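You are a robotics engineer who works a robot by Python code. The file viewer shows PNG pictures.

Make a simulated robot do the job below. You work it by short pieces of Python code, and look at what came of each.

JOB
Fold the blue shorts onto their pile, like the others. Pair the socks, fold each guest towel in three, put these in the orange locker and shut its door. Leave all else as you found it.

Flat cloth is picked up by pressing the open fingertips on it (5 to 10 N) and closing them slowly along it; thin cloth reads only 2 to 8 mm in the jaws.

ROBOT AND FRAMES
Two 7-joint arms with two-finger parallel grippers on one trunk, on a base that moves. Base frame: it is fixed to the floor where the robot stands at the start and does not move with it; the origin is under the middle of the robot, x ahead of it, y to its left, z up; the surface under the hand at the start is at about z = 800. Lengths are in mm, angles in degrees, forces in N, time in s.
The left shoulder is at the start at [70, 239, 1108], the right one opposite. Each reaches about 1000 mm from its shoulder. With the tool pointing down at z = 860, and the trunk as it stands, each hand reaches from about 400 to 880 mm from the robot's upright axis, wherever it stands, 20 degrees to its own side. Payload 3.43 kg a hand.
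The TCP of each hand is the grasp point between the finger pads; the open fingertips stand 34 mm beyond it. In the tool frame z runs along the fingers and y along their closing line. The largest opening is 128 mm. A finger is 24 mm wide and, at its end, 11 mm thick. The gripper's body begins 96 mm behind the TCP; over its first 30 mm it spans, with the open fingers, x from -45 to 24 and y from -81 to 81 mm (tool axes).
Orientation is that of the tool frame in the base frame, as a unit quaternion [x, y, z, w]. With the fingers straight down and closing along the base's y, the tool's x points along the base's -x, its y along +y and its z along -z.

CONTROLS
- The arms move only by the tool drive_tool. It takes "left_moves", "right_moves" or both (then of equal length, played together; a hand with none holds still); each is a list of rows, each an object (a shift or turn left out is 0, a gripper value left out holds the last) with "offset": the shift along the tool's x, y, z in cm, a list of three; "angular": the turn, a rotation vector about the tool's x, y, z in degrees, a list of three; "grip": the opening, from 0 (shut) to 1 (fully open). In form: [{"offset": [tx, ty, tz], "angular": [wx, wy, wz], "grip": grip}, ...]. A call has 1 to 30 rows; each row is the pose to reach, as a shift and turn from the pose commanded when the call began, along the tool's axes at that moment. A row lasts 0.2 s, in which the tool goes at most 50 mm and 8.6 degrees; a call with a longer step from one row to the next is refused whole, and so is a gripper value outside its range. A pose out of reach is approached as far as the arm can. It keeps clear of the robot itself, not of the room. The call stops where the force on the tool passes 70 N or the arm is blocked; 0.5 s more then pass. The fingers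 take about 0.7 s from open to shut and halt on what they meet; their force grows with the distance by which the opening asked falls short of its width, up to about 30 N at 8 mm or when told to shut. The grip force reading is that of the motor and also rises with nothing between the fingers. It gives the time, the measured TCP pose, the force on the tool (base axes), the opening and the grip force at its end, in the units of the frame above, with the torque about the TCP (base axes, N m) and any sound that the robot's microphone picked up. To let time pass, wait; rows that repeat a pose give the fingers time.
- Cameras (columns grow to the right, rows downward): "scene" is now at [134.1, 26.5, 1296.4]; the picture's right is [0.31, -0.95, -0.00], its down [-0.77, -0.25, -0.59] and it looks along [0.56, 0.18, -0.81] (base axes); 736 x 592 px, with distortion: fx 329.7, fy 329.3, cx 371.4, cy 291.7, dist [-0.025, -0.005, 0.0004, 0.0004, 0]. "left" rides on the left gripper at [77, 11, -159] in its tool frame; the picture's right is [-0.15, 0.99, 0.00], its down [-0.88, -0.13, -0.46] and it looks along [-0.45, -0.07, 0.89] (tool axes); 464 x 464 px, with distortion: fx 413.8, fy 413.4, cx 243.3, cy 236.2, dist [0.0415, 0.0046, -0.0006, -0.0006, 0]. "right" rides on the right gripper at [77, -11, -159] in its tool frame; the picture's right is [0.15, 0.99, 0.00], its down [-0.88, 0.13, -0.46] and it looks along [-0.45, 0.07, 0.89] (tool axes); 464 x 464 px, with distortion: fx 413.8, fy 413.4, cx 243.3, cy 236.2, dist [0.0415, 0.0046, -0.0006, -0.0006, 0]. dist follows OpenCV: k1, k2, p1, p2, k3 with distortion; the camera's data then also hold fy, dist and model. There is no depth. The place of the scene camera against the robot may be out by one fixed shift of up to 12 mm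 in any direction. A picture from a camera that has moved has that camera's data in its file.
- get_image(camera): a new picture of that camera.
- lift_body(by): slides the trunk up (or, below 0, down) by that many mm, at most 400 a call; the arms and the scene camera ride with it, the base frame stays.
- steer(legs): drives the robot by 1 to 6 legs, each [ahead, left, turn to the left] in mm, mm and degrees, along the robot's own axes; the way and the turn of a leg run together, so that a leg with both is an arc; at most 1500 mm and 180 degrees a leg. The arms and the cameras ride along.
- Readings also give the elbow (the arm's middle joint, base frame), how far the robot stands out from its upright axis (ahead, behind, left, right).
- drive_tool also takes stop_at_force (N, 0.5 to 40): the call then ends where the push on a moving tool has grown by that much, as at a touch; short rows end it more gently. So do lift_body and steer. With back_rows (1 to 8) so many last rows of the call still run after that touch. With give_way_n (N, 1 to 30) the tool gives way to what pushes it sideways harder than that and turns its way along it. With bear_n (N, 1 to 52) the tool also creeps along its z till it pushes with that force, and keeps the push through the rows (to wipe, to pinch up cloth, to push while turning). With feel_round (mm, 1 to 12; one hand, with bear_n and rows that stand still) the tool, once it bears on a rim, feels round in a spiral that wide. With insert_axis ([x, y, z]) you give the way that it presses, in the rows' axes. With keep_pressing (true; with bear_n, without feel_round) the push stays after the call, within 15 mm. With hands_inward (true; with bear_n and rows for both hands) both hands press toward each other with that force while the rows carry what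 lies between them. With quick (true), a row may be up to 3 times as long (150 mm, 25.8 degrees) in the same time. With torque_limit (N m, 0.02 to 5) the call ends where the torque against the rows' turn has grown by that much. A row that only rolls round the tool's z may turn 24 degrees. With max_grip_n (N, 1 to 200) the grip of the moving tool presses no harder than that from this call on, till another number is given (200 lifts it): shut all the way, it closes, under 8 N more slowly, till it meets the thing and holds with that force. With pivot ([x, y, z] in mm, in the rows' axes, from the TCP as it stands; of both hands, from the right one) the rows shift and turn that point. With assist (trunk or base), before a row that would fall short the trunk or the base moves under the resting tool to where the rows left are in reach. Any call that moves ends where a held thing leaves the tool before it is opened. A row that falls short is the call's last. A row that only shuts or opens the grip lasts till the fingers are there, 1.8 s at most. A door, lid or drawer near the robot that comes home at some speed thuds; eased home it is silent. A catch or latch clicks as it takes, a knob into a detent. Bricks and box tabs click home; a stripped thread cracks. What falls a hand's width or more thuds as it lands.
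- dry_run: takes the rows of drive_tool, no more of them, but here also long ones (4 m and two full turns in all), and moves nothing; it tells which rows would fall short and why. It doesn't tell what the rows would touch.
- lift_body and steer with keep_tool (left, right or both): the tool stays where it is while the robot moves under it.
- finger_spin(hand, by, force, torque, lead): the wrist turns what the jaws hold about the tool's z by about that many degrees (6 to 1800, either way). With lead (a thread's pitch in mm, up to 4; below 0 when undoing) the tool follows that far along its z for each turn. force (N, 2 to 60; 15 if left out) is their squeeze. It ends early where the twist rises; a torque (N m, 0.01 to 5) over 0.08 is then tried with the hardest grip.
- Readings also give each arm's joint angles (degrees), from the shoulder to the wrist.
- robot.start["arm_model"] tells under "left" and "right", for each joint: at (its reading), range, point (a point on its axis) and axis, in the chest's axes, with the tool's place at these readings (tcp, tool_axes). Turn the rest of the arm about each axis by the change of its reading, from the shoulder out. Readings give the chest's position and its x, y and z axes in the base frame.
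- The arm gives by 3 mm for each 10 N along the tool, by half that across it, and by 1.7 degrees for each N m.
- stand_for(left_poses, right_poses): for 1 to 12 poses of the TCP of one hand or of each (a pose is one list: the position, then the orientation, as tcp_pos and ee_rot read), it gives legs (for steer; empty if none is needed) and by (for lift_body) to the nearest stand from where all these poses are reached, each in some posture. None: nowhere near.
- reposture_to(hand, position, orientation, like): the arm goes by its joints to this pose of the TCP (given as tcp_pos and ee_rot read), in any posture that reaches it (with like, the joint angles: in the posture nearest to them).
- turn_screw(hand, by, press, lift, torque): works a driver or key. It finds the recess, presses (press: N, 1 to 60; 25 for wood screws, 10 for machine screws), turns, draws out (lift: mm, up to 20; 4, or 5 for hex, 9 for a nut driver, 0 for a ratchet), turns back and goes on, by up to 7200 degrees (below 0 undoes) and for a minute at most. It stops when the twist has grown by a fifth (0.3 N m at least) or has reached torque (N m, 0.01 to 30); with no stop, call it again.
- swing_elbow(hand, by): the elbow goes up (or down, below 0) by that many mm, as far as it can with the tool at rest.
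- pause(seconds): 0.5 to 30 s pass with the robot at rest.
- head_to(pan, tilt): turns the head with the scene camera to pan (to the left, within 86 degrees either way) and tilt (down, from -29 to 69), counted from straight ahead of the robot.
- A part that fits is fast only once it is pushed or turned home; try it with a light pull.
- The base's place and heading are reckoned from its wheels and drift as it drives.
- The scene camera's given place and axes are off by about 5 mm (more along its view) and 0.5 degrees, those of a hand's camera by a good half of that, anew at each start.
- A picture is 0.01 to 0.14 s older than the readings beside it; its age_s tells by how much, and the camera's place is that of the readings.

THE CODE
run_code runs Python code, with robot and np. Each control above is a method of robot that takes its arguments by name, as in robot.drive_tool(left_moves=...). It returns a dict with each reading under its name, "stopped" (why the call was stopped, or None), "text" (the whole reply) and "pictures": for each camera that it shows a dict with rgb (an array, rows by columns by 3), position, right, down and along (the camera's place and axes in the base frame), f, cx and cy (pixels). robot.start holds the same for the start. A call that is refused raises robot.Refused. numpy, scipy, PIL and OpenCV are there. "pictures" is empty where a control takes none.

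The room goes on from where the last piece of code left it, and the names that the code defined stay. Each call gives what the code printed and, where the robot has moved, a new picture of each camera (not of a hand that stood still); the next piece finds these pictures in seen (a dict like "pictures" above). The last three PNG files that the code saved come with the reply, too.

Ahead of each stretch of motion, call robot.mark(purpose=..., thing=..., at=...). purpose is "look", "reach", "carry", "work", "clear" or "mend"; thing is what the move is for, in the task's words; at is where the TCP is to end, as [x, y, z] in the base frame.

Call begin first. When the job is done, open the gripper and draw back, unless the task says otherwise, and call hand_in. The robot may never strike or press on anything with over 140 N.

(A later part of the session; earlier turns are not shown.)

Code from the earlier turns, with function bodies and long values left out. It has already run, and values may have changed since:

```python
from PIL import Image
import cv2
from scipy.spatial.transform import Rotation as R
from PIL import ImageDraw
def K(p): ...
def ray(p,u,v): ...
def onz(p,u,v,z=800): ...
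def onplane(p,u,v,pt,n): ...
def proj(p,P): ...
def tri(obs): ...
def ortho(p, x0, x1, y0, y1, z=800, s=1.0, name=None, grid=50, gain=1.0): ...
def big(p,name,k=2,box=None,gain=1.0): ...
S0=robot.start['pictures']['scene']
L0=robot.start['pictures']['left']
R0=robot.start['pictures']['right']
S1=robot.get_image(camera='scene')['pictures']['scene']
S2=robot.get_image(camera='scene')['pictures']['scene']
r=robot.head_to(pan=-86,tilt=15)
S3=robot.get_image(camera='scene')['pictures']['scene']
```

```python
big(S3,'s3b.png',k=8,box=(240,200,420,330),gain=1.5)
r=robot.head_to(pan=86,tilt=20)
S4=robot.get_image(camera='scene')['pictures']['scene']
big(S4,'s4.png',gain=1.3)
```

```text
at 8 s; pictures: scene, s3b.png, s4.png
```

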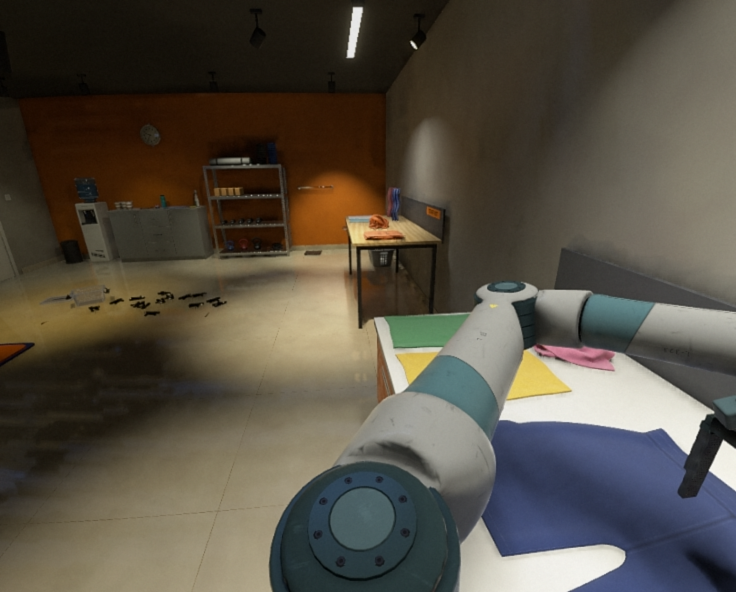

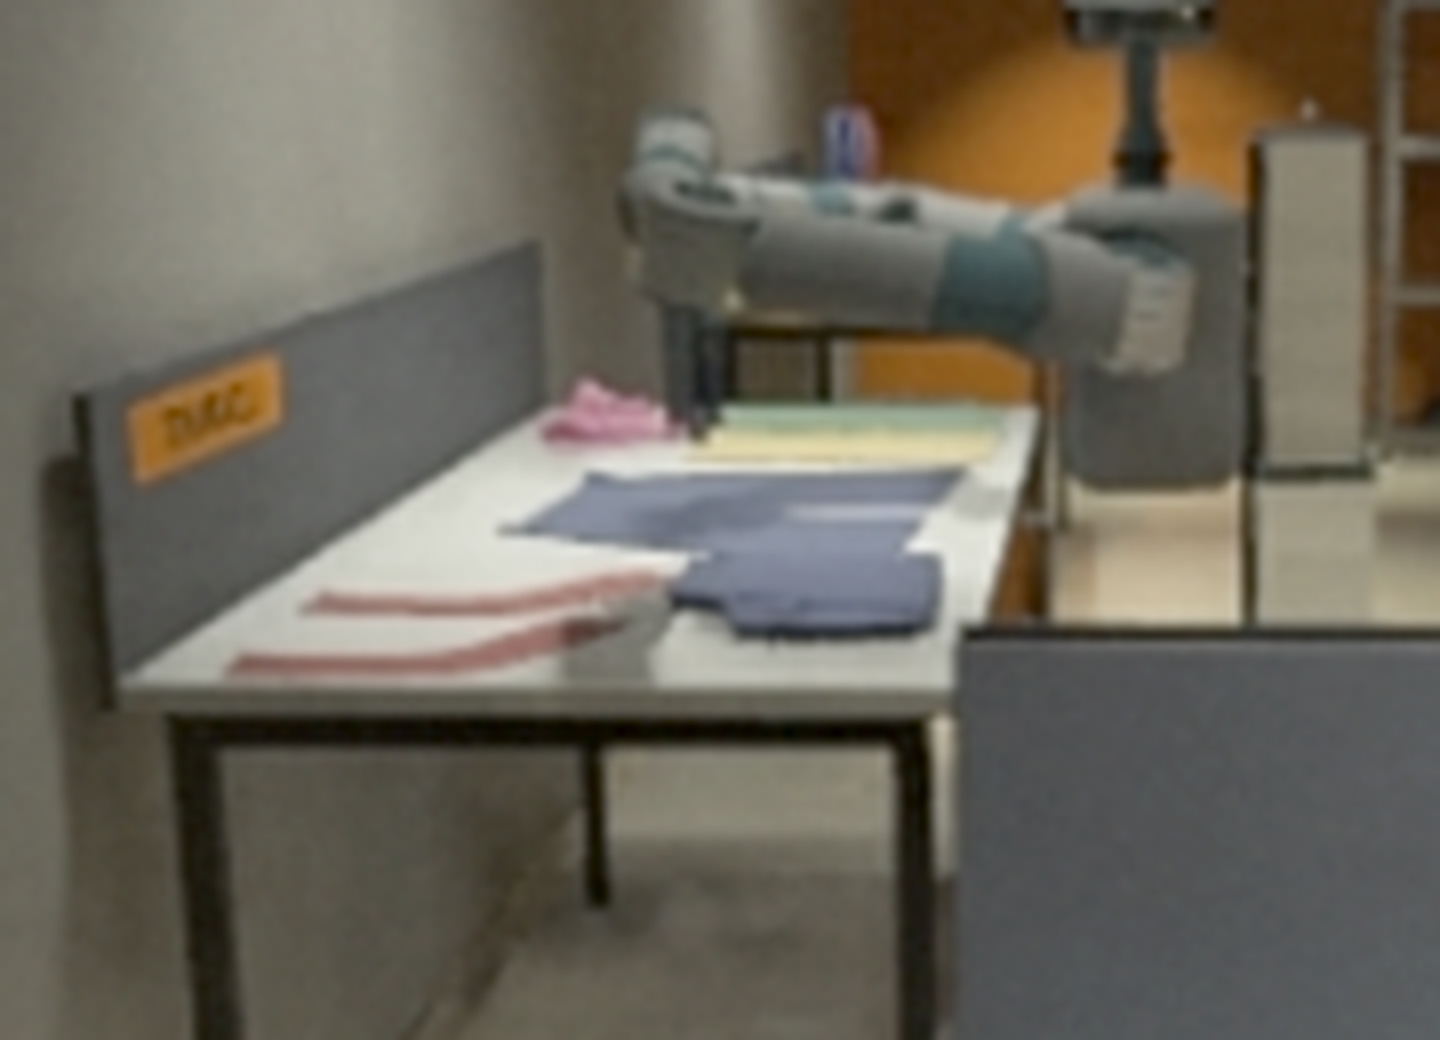

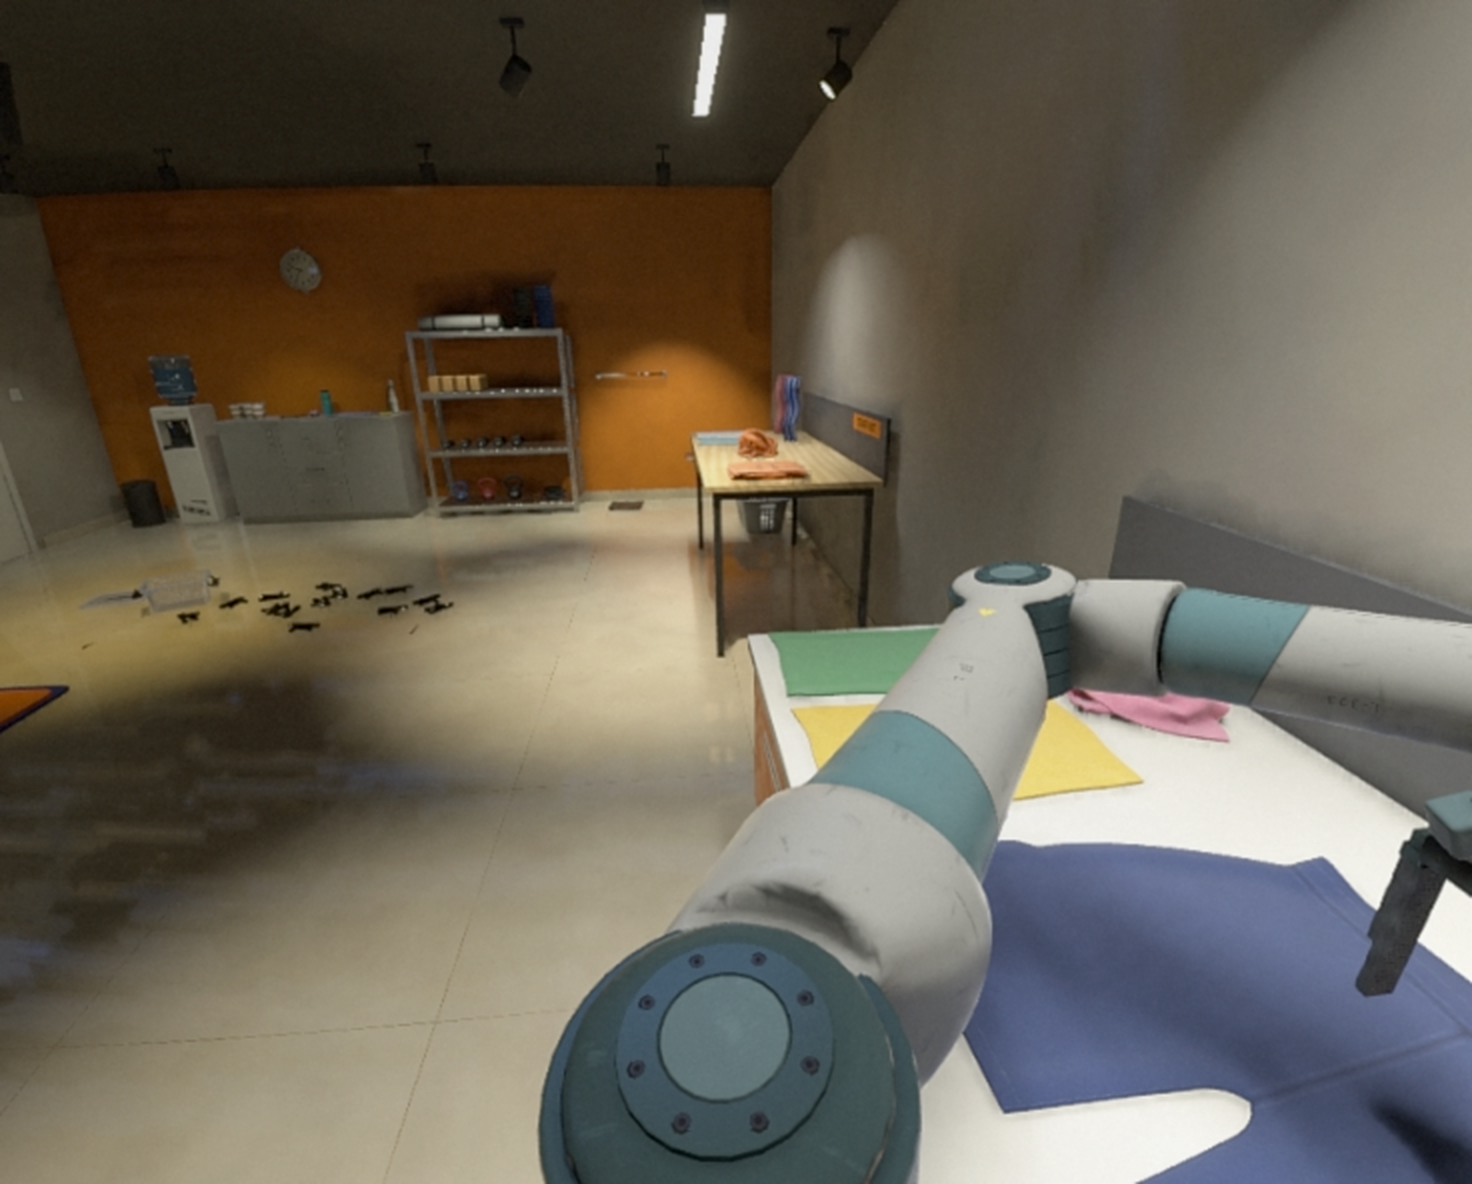

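```python
big(S0,'a.png',k=4,box=(20,150,400,400),gain=1.3)
big(S0,'b.png',k=5,box=(410,170,700,510),gain=1.6)
big(R0,'c.png',k=3,gain=1.3)
print('base nose',tri([(S0,358,465),(S2,378,476)]))
print('pile far left',tri([(S0,452,282),(S2,275,297),(R0,334,159)]))
print('pile far right',tri([(S0,565,303),(S2,372,264.5),(R0,107,133)]))
print('toe',tri([(S0,431,265),(S2,247,292.5),(R0,363,206)]))
print('crotch',tri([(S0,241,260.5),(S1,458,305),(L0,320,19)]))
```

```text
base nose (array([  86.66082318,   -3.06926435, 1670.64401196]), [np.float64(0.4768487618840485), np.float64(0.47684876188397024)])
pile far left (array([531.90786423,  -1.65405747, 818.81321047]), [np.float64(0.4466060694481943), np.float64(0.8746882122362606), np.float64(0.49388368807699295)])
pile far right (array([ 536.14776473, -195.41948844,  827.3204225 ]), [np.float64(2.115742046325506), np.float64(2.612763000825383), np.float64(1.5999946225185773)])
toe (array([580.32468492,  45.40894122, 796.89566292]), [np.float64(0.833982988616253), np.float64(1.4597971036319415), np.float64(0.6326892720799895)])
crotch (array([476.11314249, 407.22695664, 800.76526337]), [np.float64(4.788909921827774), np.float64(2.383674059870488), np.float64(6.693883480572251)])
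at 8 s; pictures: a.png, b.png, c.png
```

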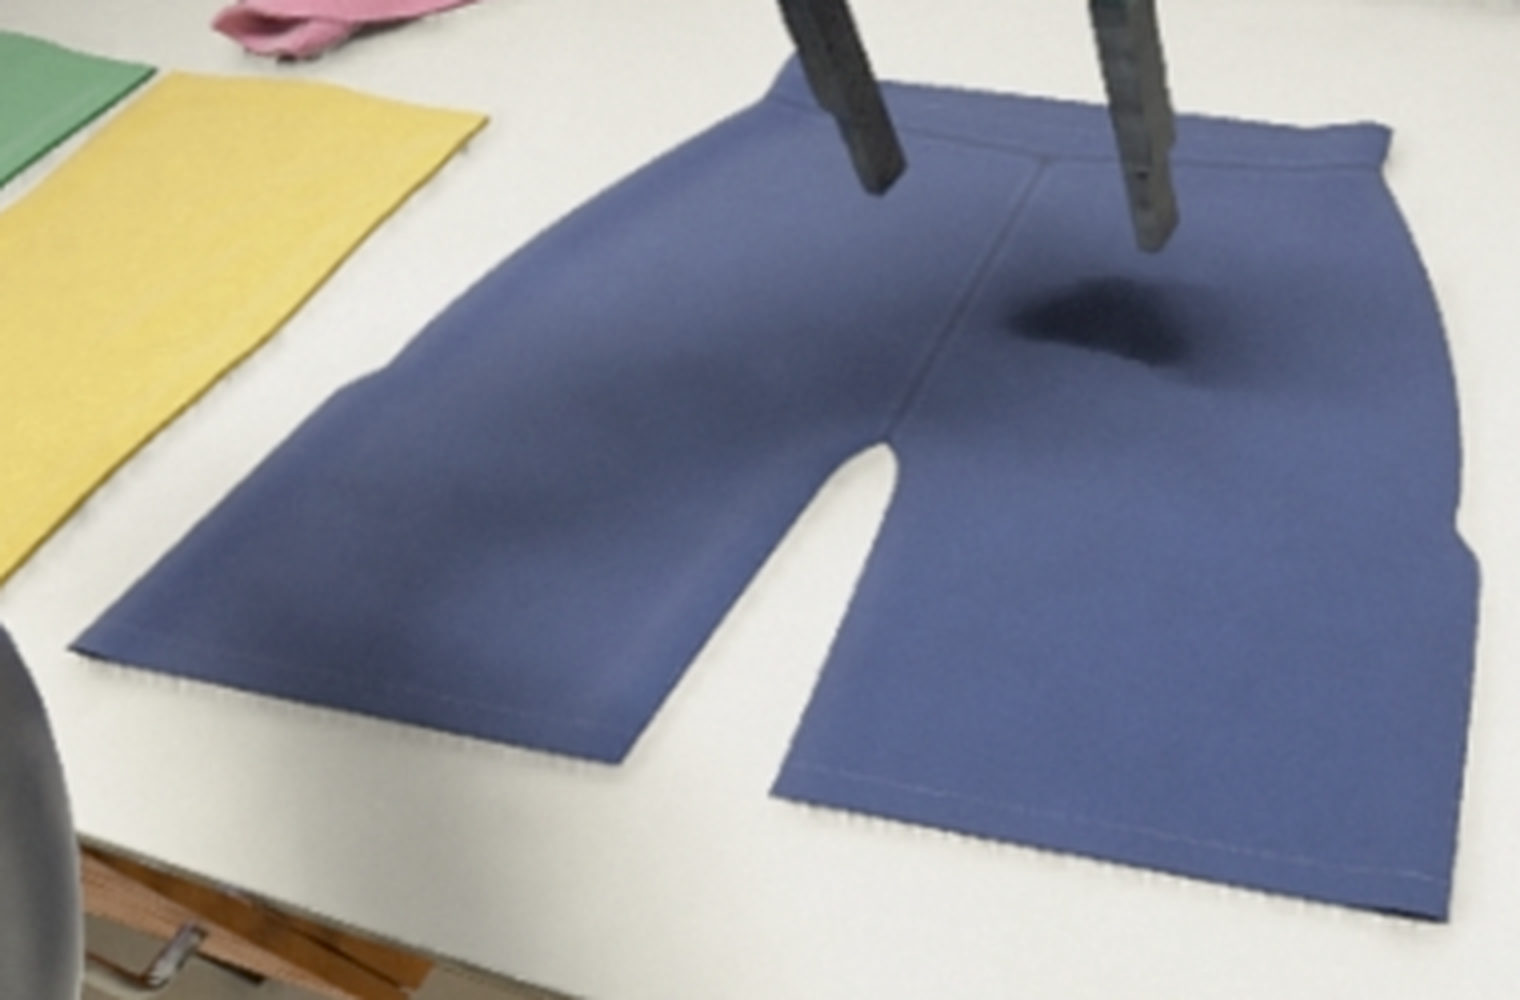

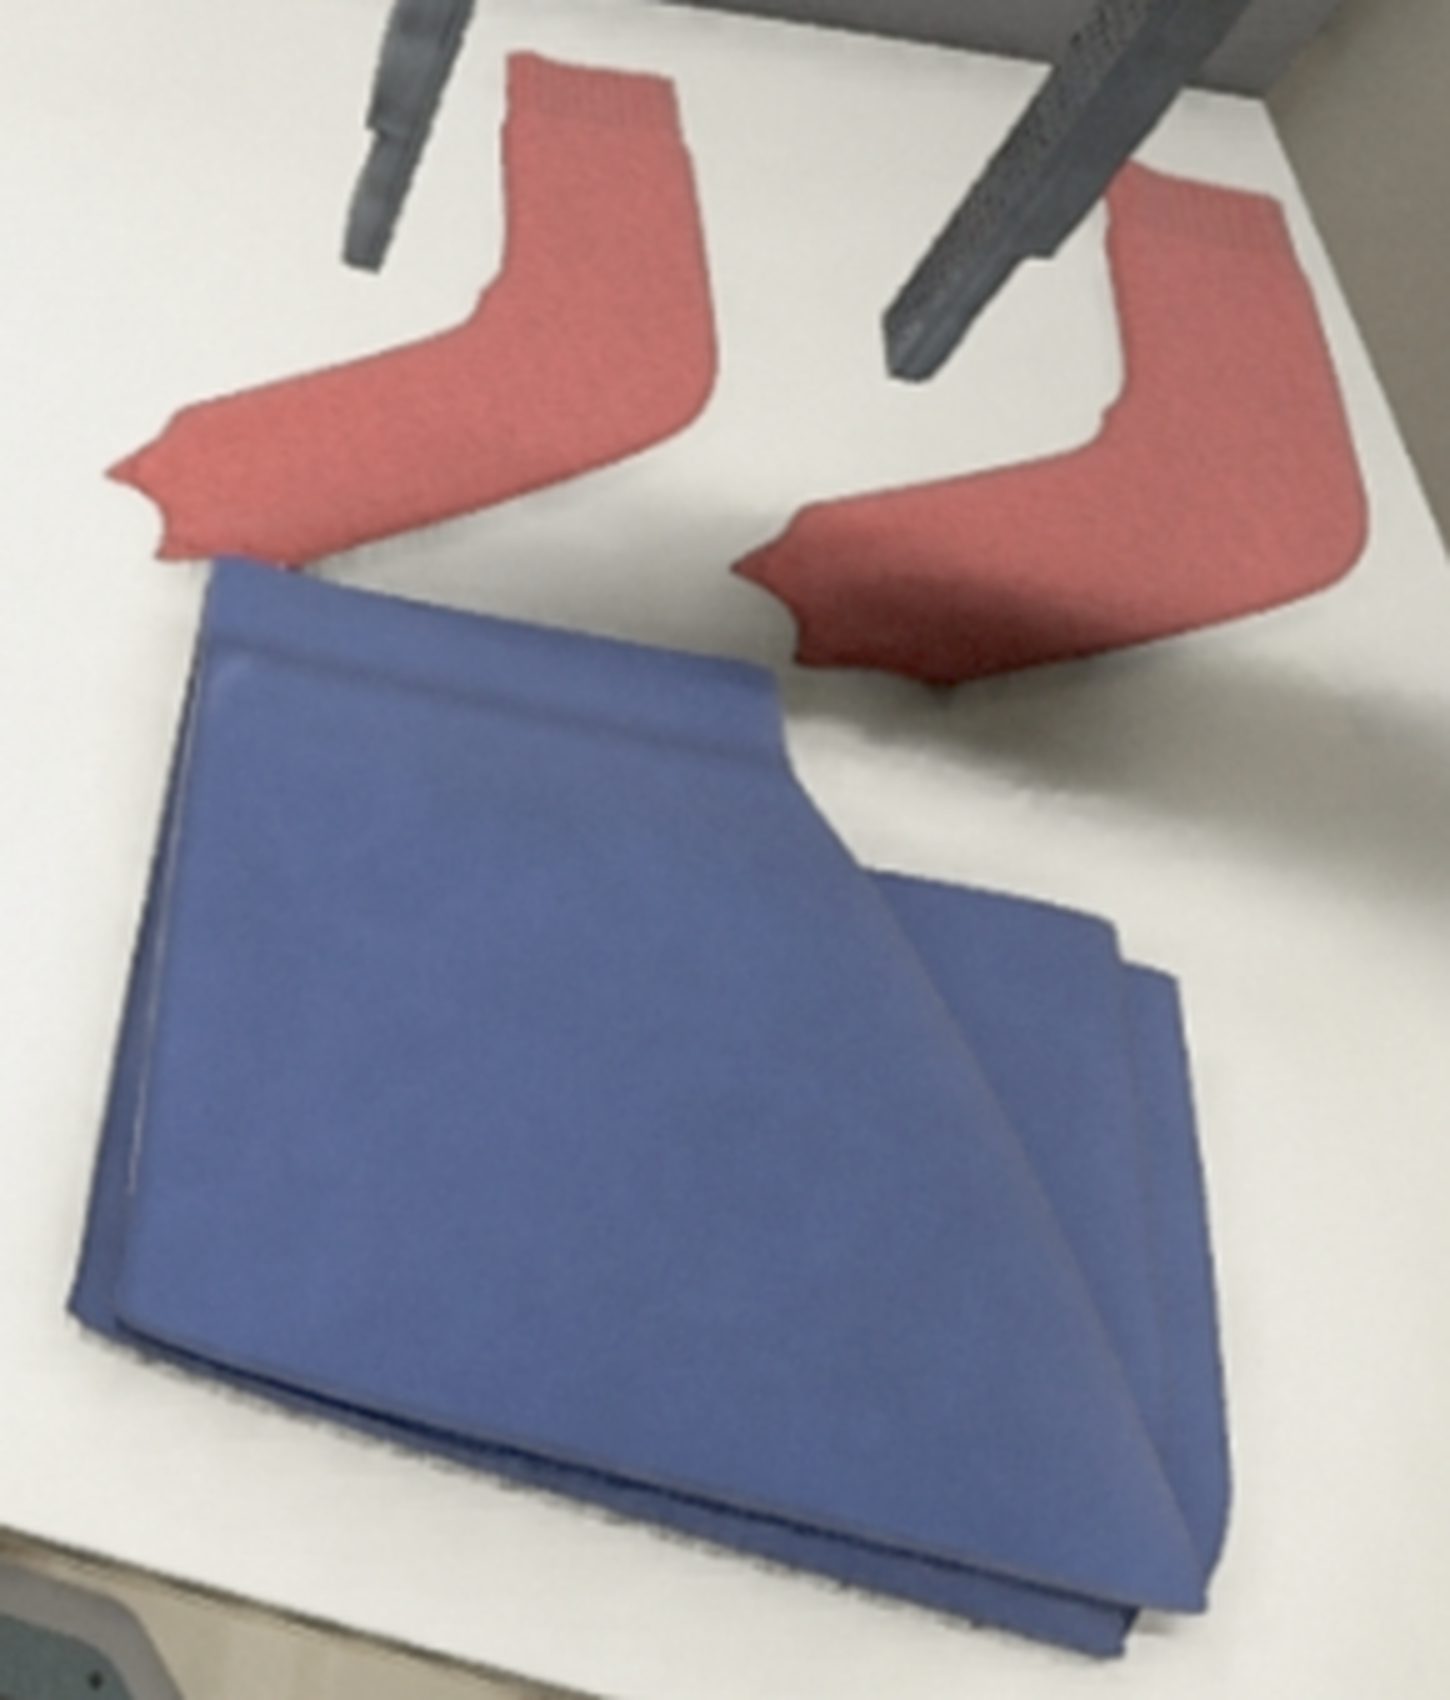

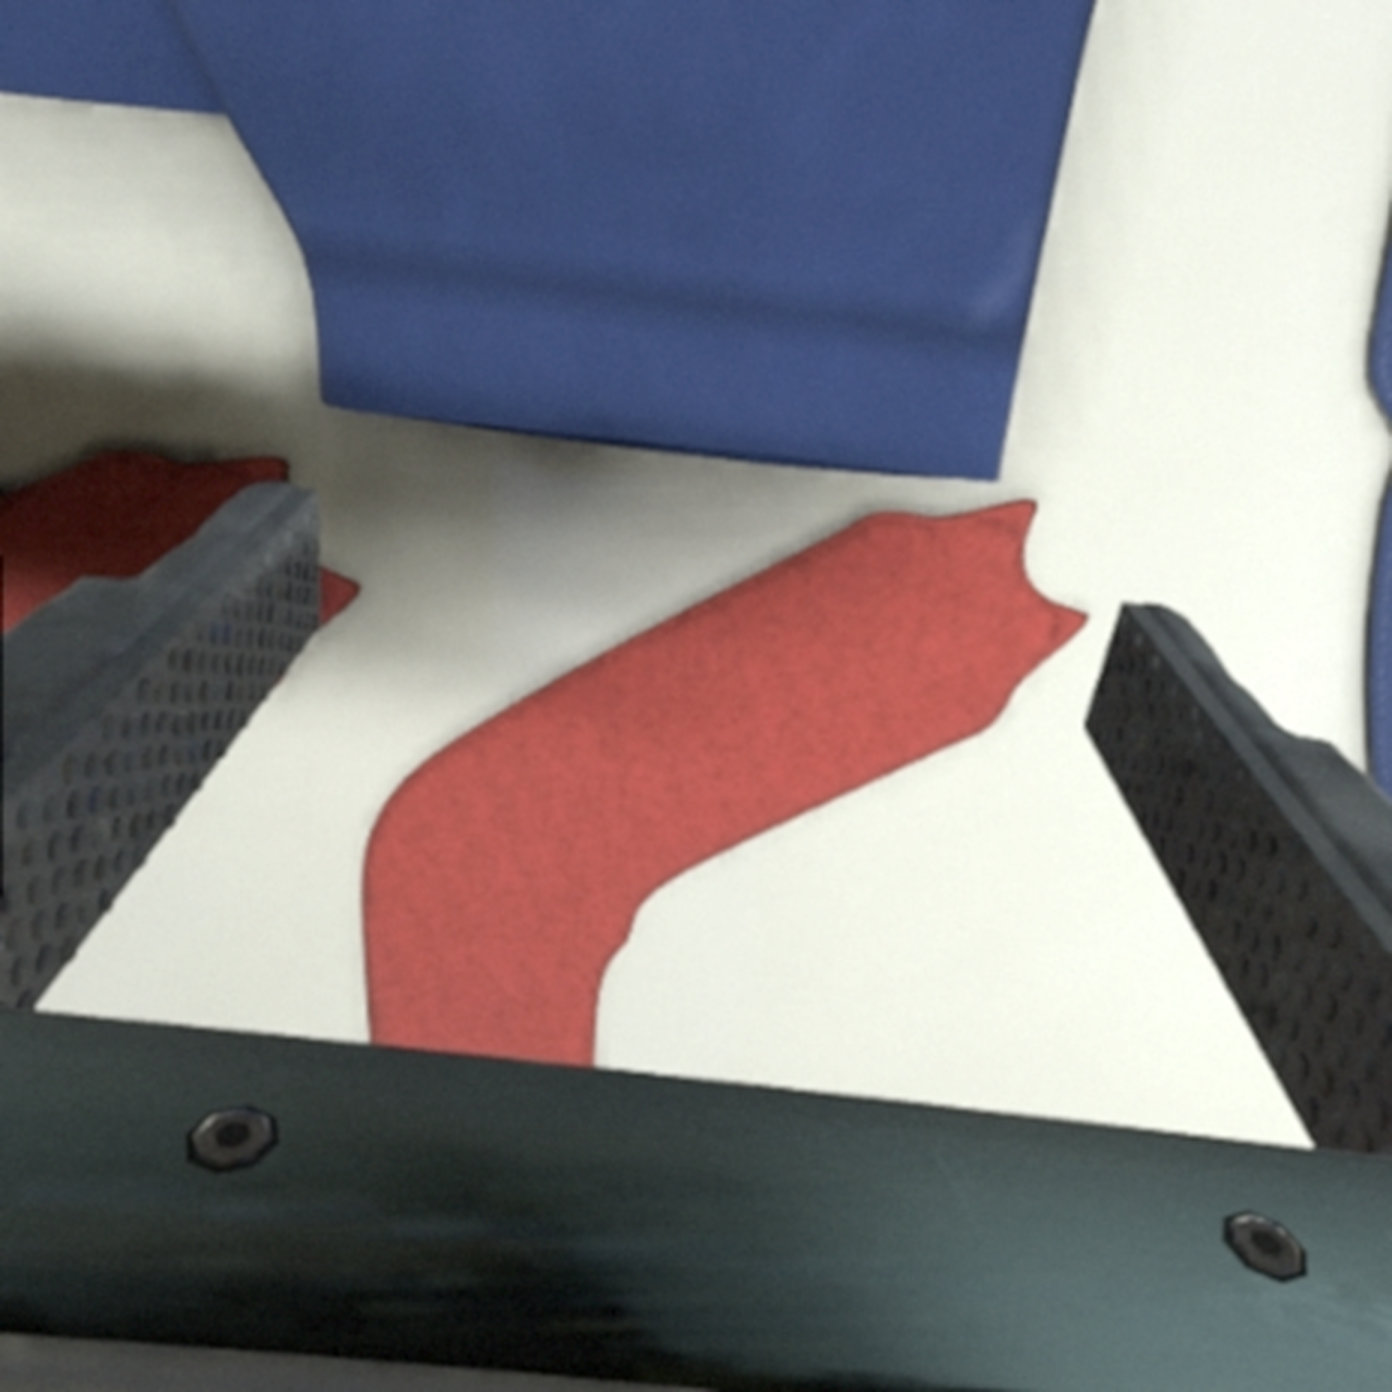

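```python
from scipy.spatial.transform import Slerp
from scipy.optimize import least_squares
ST=dict(r)   # latest readings
def upd(r):
    global ST
    if 'left_tcp_pos' in r: ST=dict(r)
    return r
def pos(h): return np.array(ST[h+'_tcp_pos'],float)
def rot(h): return R.from_quat(ST[h+'_ee_rot'])
def wid(h): return ST[h+'_gripper_width']
DOWN=R.from_quat([0,1,0,0])
def Rz(a): return R.from_euler('z',a,degrees=True)
def unit(a): return np.array([np.cos(np.radians(a)),np.sin(np.radians(a)),0.])
def ori(yaw=0,lean=0,to=0):
    # fingers down, yawed; then the fingertips are swung by 'lean' degrees toward azimuth 'to'
    ax=np.cross([0,0,-1.],unit(to))
    return R.from_rotvec(ax*np.radians(lean))*Rz(yaw)*DOWN
def tcp_of(tip,q): return np.array(tip,float)-34*q.apply([0,0,1])
def tip(h): return pos(h)+34*rot(h).apply([0,0,1])
def show(r=None):
    r=r or ST
    print('t',r['time_s'],'stopped',r['stopped'],'base',r['robot x, y, heading'],'chest z',r['chest position'][2])
    for h in('left','right'):
        q=R.from_quat(r[h+'_ee_rot'])
        print(' ',h,'tcp',r[h+'_tcp_pos'],'tip',(np.array(r[h+'_tcp_pos'])+34*q.apply([0,0,1])).round(1),'z',q.apply([0,0,1]).round(2),'F',r[h+'_contact_force'],'w',r[h+'_gripper_width'],r[h+'_gripper_force'],'q',np.round(r[h+'_joint angles']).astype(int).tolist(),'el',r[h+'_elbow'])
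    for l in r['text'].split('\n'):
        if not l.startswith(('left_','right_','time_s','trunk travel','robot x','stands out','chest','head pan')): print('  >',l)
def rows_of(h,P):
    p0=pos(h);q0=rot(h);out=[]
    for p,q,g in P:
        d={'offset':(q0.inv().apply(np.array(p)-p0)/10).round(3).tolist(),'angular':np.degrees((q0.inv()*q).as_rotvec()).round(3).tolist()}
        if g is not None: d['grip']=float(np.clip(g/128.,0,1))
        out.append(d)
    return out
from scipy.interpolate import PchipInterpolator
def plan(W,v=40,w=7.5,n=None,ease=True):
    # W: {hand:[(tcp,q,opening or None),...]} equal length; smooth curve through them, shared timing
    H=list(W);m=len(W[H[0]]);Kp={h:[(pos(h),rot(h),None)]+list(W[h]) for h in H}
    seg=np.array([max(max(np.linalg.norm(np.array(Kp[h][i+1][0])-Kp[h][i][0])/v,np.degrees((Kp[h][i].__getitem__(1).inv()*Kp[h][i+1][1]).magnitude())/w) for h in H) for i in range(m)])+1e-3
    T=np.r_[0,np.cumsum(seg)]
    N=n or max(2,int(np.ceil(T[-1]))+(2 if ease else 0))
    while True:
        wts=np.ones(N)
        if ease and N>=4: wts[0]=wts[-1]=.35;wts[1]=wts[-2]=.8
        t=np.clip(np.cumsum(wts)/wts.sum()*T[-1],0,T[-1]);out={};ok=True
        for h in H:
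            pp=PchipInterpolator(T,np.array([k[0] for k in Kp[h]],float))(t)
            qq=Slerp(T,R.concatenate([k[1] for k in Kp[h]]))(t)
            gs=[k[2] for k in Kp[h]]
            if any(g is not None for g in gs):
                gs[0]=wid(h)
                for i in range(1,len(gs)):
                    if gs[i] is None: gs[i]=gs[i-1]
                gg=np.interp(t,T,gs)
            else: gg=[None]*N
            out[h]=[(pp[i],qq[i],gg[i]) for i in range(N)]
            a=np.vstack([pos(h),pp]);qa=R.concatenate([rot(h),qq])
            if np.linalg.norm(np.diff(a,axis=0),axis=1).max()>49 or np.degrees((qa[:-1].inv()*qa[1:]).magnitude()).max()>8.4: ok=False
        if ok: return out
        N+=1
def play(P,dry=False,**kw):
    N=len(next(iter(P.values())))
    if dry:
        k=np.unique(np.linspace(0,N-1,min(N,30)).round().astype(int))
        print(robot.dry_run(**{h+'_moves':rows_of(h,[P[h][i] for i in k]) for h in P})['text']);return
    parts=int(np.ceil(N/30));b=np.linspace(0,N,parts+1).round().astype(int)
    for i in range(parts):
        r=upd(robot.drive_tool(**{h+'_moves':rows_of(h,P[h][b[i]:b[i+1]]) for h in P},**kw))
        if r['stopped']: break
    return r
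def go(left=None,right=None,v=40,w=7.5,n=None,dry=False,ease=True,**kw):
    W={h:x for h,x in(('left',left),('right',right)) if x is not None}
    return play(plan(W,v,w,n,ease),dry=dry,**kw)
def pic(c='scene'): return robot.get_image(camera=c)['pictures'][c]
def base(): return np.array(ST['robot x, y, heading'],float)
def torel(p,b=None):
    b=base() if b is None else b
    return Rz(-b[2]).apply(np.array(p,float)-[b[0],b[1],0])
def toabs(p,b=None):
    b=base() if b is None else b
    return Rz(b[2]).apply(np.array(p,float))+[b[0],b[1],0]
def now_for(p,q,bt):
    # pose to take now so that, after the base has gone to bt, the tool is at p,q
    return toabs(torel(p,bt)),Rz(base()[2]-bt[2])*q
def leg_to(bt,b=None):
    # one leg whose way and turn run together
    b=base() if b is None else b
    d=Rz(-b[2]).apply([bt[0]-b[0],bt[1]-b[1],0]);th=np.radians(bt[2]-b[2])
    if abs(th)>1e-4: d=Rz(-np.degrees(th)/2).apply(d)*(th/2)/np.sin(th/2)
    return [round(float(d[0]),1),round(float(d[1]),1),round(float(np.degrees(th)),2)]
AM=robot.start['arm_model']
def fk(h,q):
    m=AM[h];pts=np.array(m['point']+[m['tcp']],float);ax=np.array(m['axis'],float);Q=R.from_matrix(np.array(m['tool_axes']).T)
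    for i in range(7):
        T=R.from_rotvec(ax[i]/np.linalg.norm(ax[i])*np.radians(q[i]-m['at'][i]))
        pts[i+1:]=T.apply(pts[i+1:]-pts[i])+pts[i]
        if i<6: ax[i+1:]=T.apply(ax[i+1:])
        Q=T*Q
    return pts,Q
def ik(h,p,q,b=None,cz=None,q0=None):
    b=base() if b is None else b; cz=ST['chest position'][2] if cz is None else cz
    pl=torel(p,b)-[9,0,cz+3];ql=Rz(-b[2])*q
    q0=np.array(ST[h+'_joint angles'] if q0 is None else q0,float);rg=np.array(AM[h]['range'])
    def f(x):
        pts,Q=fk(h,x);return np.r_[pts[-1]-pl,(Q*ql.inv()).as_rotvec()*300,(x-q0)*0.02]
    s=least_squares(f,np.clip(q0,rg[:,0]+3.1,rg[:,1]-3.1),bounds=(rg[:,0]+3,rg[:,1]-3))
    pts,Q=fk(h,s.x)
    return s.x,np.linalg.norm(s.fun[:6]),pts+[9,0,cz+3]
def segd(A,B):
    a=np.vstack([np.linspace(A[i],A[i+1],10) for i in(1,3,5,6)][:1]+[np.linspace(A[1],A[3],15),np.linspace(A[3],A[5],15),np.linspace(A[5],A[7],10)])
    b=np.vstack([np.linspace(B[1],B[3],15),np.linspace(B[3],B[5],15),np.linspace(B[5],B[7],10)])
    return np.linalg.norm(a[:,None]-b[None],axis=2).min()
def chk(b,L,Rr,cz=None):
    o=[]
    for h,x in(('left',L),('right',Rr)):
        s,e,pts=ik(h,x[0],x[1],b,cz);o.append(pts);print('  ',h,'err %.1f'%e,s.round().astype(int).tolist(),'rel tcp',pts[7].round(),'el',pts[3].round(),'wr',pts[5].round())
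    print('   arms apart %.0f'%segd(*o))
C={k:onz(S0,*uv,801) for k,uv in dict(hLo=(37.5,312.5),hLi=(175.5,341),hRi=(212,349),hRo=(382,380),cr=(241.5,260.5),wR=(368,182),wR2=(365.5,193),wL2=(211,175)).items()}
C['wL']=onz(S1,485.5,215,801)
for k in C: print(k,C[k].round())
for b in [(-60,800,-20),(-80,760,-25),(-60,720,-15)]:
    print(b);chk(np.array(b,float),(tcp_of([735,635,800],ori(6.5)),ori(6.5)),(tcp_of([275,690,800],ori(6.5)),ori(6.5)))
for b in [(-40,400,-20),(-60,420,-25),(-40,350,-15)]:
    q=ori(6.5,45,96.5)
    print(b);chk(np.array(b,float),(tcp_of([780,265,815],q),q),(tcp_of([345,95,815],q),q))
```

```text
hLo [246. 708. 801.]
hLi [278. 421. 801.]
hRi [285. 353. 801.]
hRo [321.  69. 801.]
cr [472. 409. 801.]
wR [795. 247. 801.]
wR2 [752. 239. 801.]
wL2 [704. 638. 801.]
wL [765. 649. 801.]
(-60, 800, -20)
   left err 0.0 [86, 9, -89, 41, -92, 88, -121] rel tcp [803. 117. 834.] el [ 502.  270. 1086.] wr [ 803.  117. 1070.]
   right err 0.0 [82, 12, -91, 133, -97, 94, -86] rel tcp [352.  11. 834.] el [ 497. -294. 1053.] wr [ 352.   11. 1070.]
   arms apart 249
(-80, 760, -25)
   left err 0.0 [86, 22, -89, 52, -93, 88, -119] rel tcp [791. 231. 834.] el [ 483.  369. 1085.] wr [ 791.  231. 1070.]
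   right err 0.0 [83, 1, -92, 123, -96, 92, -90] rel tcp [351.  87. 834.] el [ 500. -217. 1061.] wr [ 351.   87. 1070.]
   arms apart 231
(-60, 720, -15)
   left err 0.0 [86, 12, -89, 48, -93, 88, -122] rel tcp [790. 124. 834.] el [ 499.  296. 1085.] wr [ 790.  124. 1070.]
   right err 0.0 [82, 4, -91, 129, -97, 94, -76] rel tcp [331.  58. 834.] el [ 500. -235. 1052.] wr [ 331.   58. 1070.]
   arms apart 216
(-40, 400, -20)
   left err 84.0 [85, -13, -109, 10, -105, 106, -136] rel tcp [764. 152. 846.] el [ 481.  109. 1065.] wr [ 802.    7. 1028.]
   right err 0.0 [61, 55, -68, 110, -64, 75, -159] rel tcp [ 477. -176.  839.] el [ 320. -572.  992.] wr [ 551. -326. 1006.]
   arms apart 347
(-60, 420, -25)
   left err 89.0 [84, -9, -102, 10, -111, 106, -136] rel tcp [771. 210. 847.] el [ 491.  143. 1066.] wr [ 819.   68. 1029.]
   right err 0.0 [62, 45, -66, 101, -66, 82, -161] rel tcp [ 517. -144.  839.] el [ 366. -524.  974.] wr [ 604. -286. 1006.]
   arms apart 348
(-40, 350, -15)
   left err 77.8 [85, -16, -112, 10, -103, 105, -138] rel tcp [765. 129. 846.] el [ 476.   93. 1064.] wr [ 792.  -21. 1026.]
   right err 0.0 [62, 59, -71, 119, -67, 67, -152] rel tcp [ 447. -169.  839.] el [ 299. -590. 1003.] wr [ 508. -324. 1006.]
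   arms apart 334
at 8 s; pictures: none, as the robot has not moved
```

```python
AX=6.7;O=np.array([472,409,0.])
def cl(a,l,z,O_=None,ax=None):
    O_=O if O_ is None else O_; ax=AX if ax is None else ax
    return O_+a*unit(ax)+l*unit(ax+90)+[0,0,z]
B1=np.array([-60,740,-18.])
q=ori(AX)
pl=tcp_of(cl(272,173,890),q);pr=tcp_of(cl(-163,291,890),q)
Lw=now_for(pl,q,B1);Rw=now_for(pr,q,B1)
print(Lw[0],Rw[0],leg_to(B1))
go(left=[(Lw[0],Lw[1],40)],right=[(Rw[0],Rw[1],40)],dry=True)
```

```text
[780.75853133 123.19562361 924.        ] [336.37998244  47.85171021 924.        ] [-172.8, 723.6, -18.1]
every row is in reach
at 8 s; pictures: scene
```

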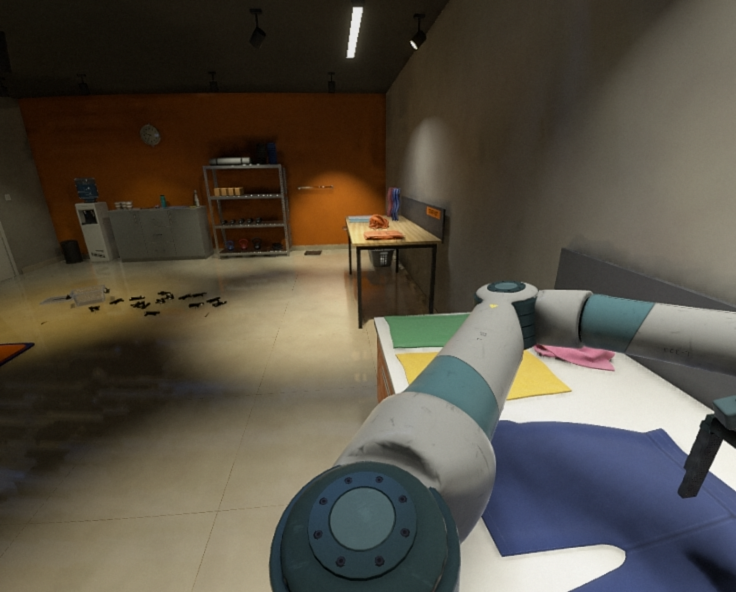

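```python
robot.mark(purpose='reach',thing='blue shorts',at=cl(272,173,834).round().tolist())
upd(robot.head_to(pan=5,tilt=55))
r=upd(robot.steer(legs=[leg_to(B1)]));show()
S5=pic();big(S5,'a.png',gain=1.3)
ortho(S5,150,1000,0,1350,name='o.png',s=1.1)
```

```text
t 14.3 stopped None base [-53.0, 736.2, -18.7] chest z 1107.8
  left tcp [575.9, 881.0, 936.2] tip [575.8 881.  902.2] z [-0. -0. -1.] F [0.1, 0.2, 0.6] w 128.1 0.0 q [94, 58, -84, 111, -85, 98, -127] el [436.0, 1188.9, 1127.0]
  right tcp [403.0, 488.4, 1018.1] tip [402.9 488.4 984.1] z [-0. -0. -1.] F [0.3, 0.7, -0.3] w 128.1 0.0 q [100, 28, -78, 112, -76, 102, -94] el [243.0, 200.0, 1180.0]
at 14 s; pictures: scene, right, left, a.png, o.png
```

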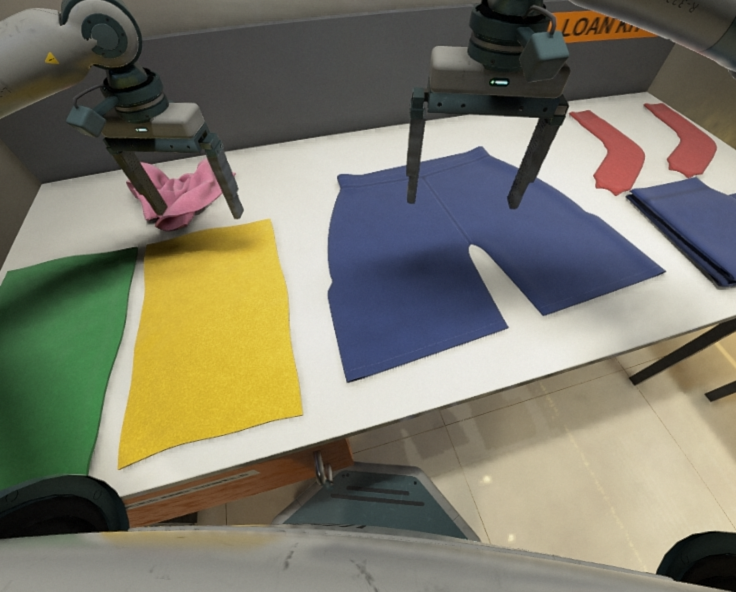

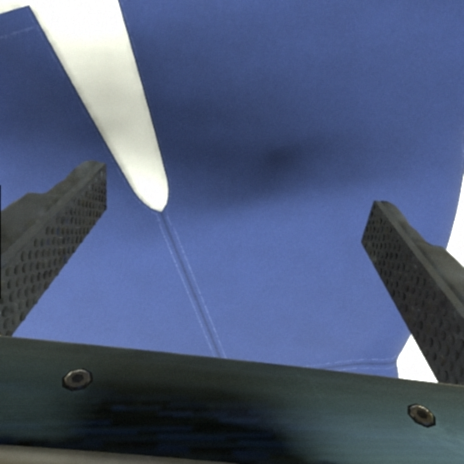

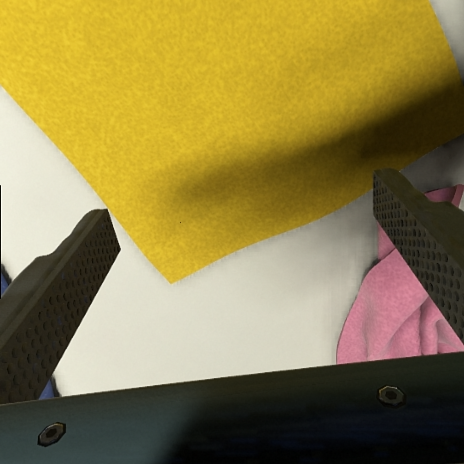

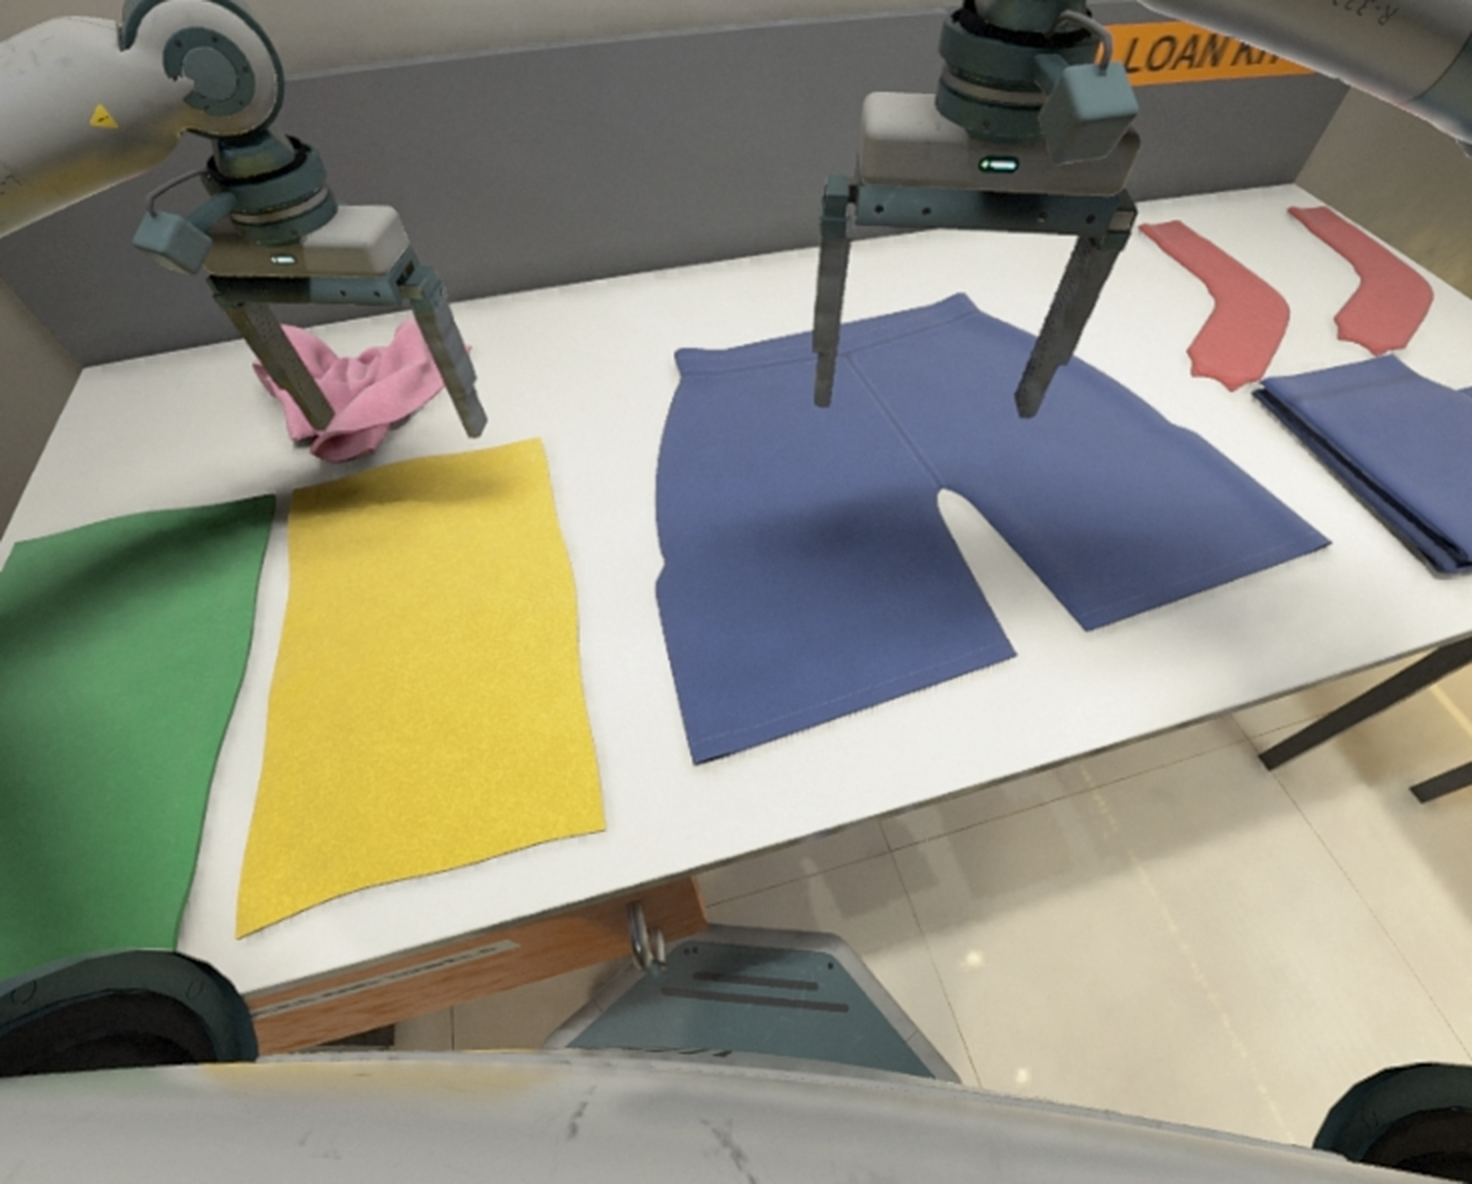

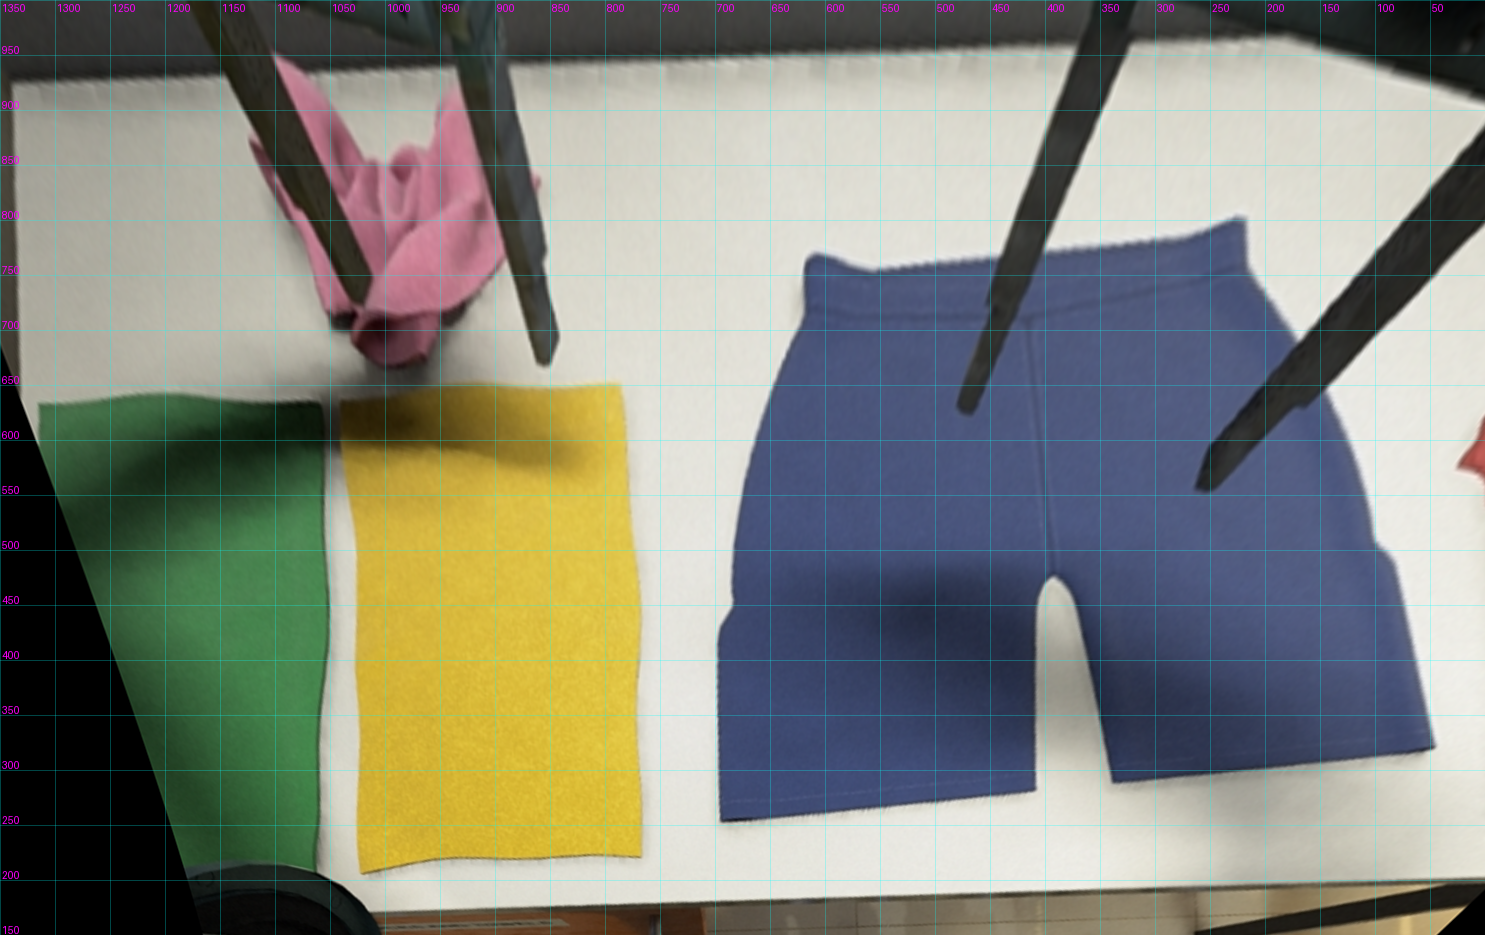

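```python
L5=seen['left'];R5=seen['right']
def crop(p,box,k,gain=1.0):
    a=p['rgb']
    if gain!=1: a=np.clip(255*(a/255.)**(1/gain),0,255).astype(np.uint8)
    I=Image.fromarray(a).crop(box);return I.resize((int(I.width*k),int(I.height*k)),Image.LANCZOS)
def sheet(ims,name,cols=2):
    w=max(i.width for i in ims);h=max(i.height for i in ims);rows=(len(ims)+cols-1)//cols
    S=Image.new('RGB',(w*cols,h*rows))
    for k,i in enumerate(ims): S.paste(i,((k%cols)*w,(k//cols)*h))
    S.save(name)
sheet([crop(S0,(65,95,175,175),7),crop(S1,(370,130,470,190),7),crop(S5,(120,150,245,240),6),crop(L5,(320,170,464,380),3)],'a.png')
Image.fromarray(S5['rgb']).crop((110,430,370,530)).resize((1560,1200),Image.LANCZOS).save('b.png')
C={k:onz(S5,*uv,801) for k,uv in dict(hLo=(347,382),hLi=(508,327.5),hRi=(543,315.5),hRo=(665.5,271.5),cr=(472,244),wR=(483,146.5),wR2=(489,155.5),wL2=(340.5,187),wL=(337.5,175.5)).items()}
for k in C: print(k,C[k].round())
print('crotch by right cam',onz(R5,160,211,801),'hRi',onz(R5,29,8,801),'yellow corner',onz(L5,171,283,801),onz(S5,270.5,219,801))
print(tri([(R5,160,211),(S5,472,244)]),tri([(L5,171,283),(S5,270.5,219)]))
```

```text
hLo [253. 694. 801.]
hLi [280. 409. 801.]
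hRi [287. 338. 801.]
hRo [318.  48. 801.]
cr [474. 391. 801.]
wR [796. 217. 801.]
wR2 [754. 219. 801.]
wL2 [717. 617. 801.]
wL [762. 616. 801.]
crotch by right cam [472.54108131 392.33165524 801.        ] hRi [287.821212   339.82775699 801.        ] yellow corner [652.07179574 773.69198881 801.        ] [646.68206942 784.12813771 801.        ]
(array([470.67815282, 393.57386663, 805.59950789]), [np.float64(0.14198726381633275), np.float64(0.14198726381646665)]) (array([645.00550335, 780.77807669, 807.36659607]), [np.float64(4.615416017029526), np.float64(4.615416017029549)])
at 14 s; pictures: a.png, b.png
```

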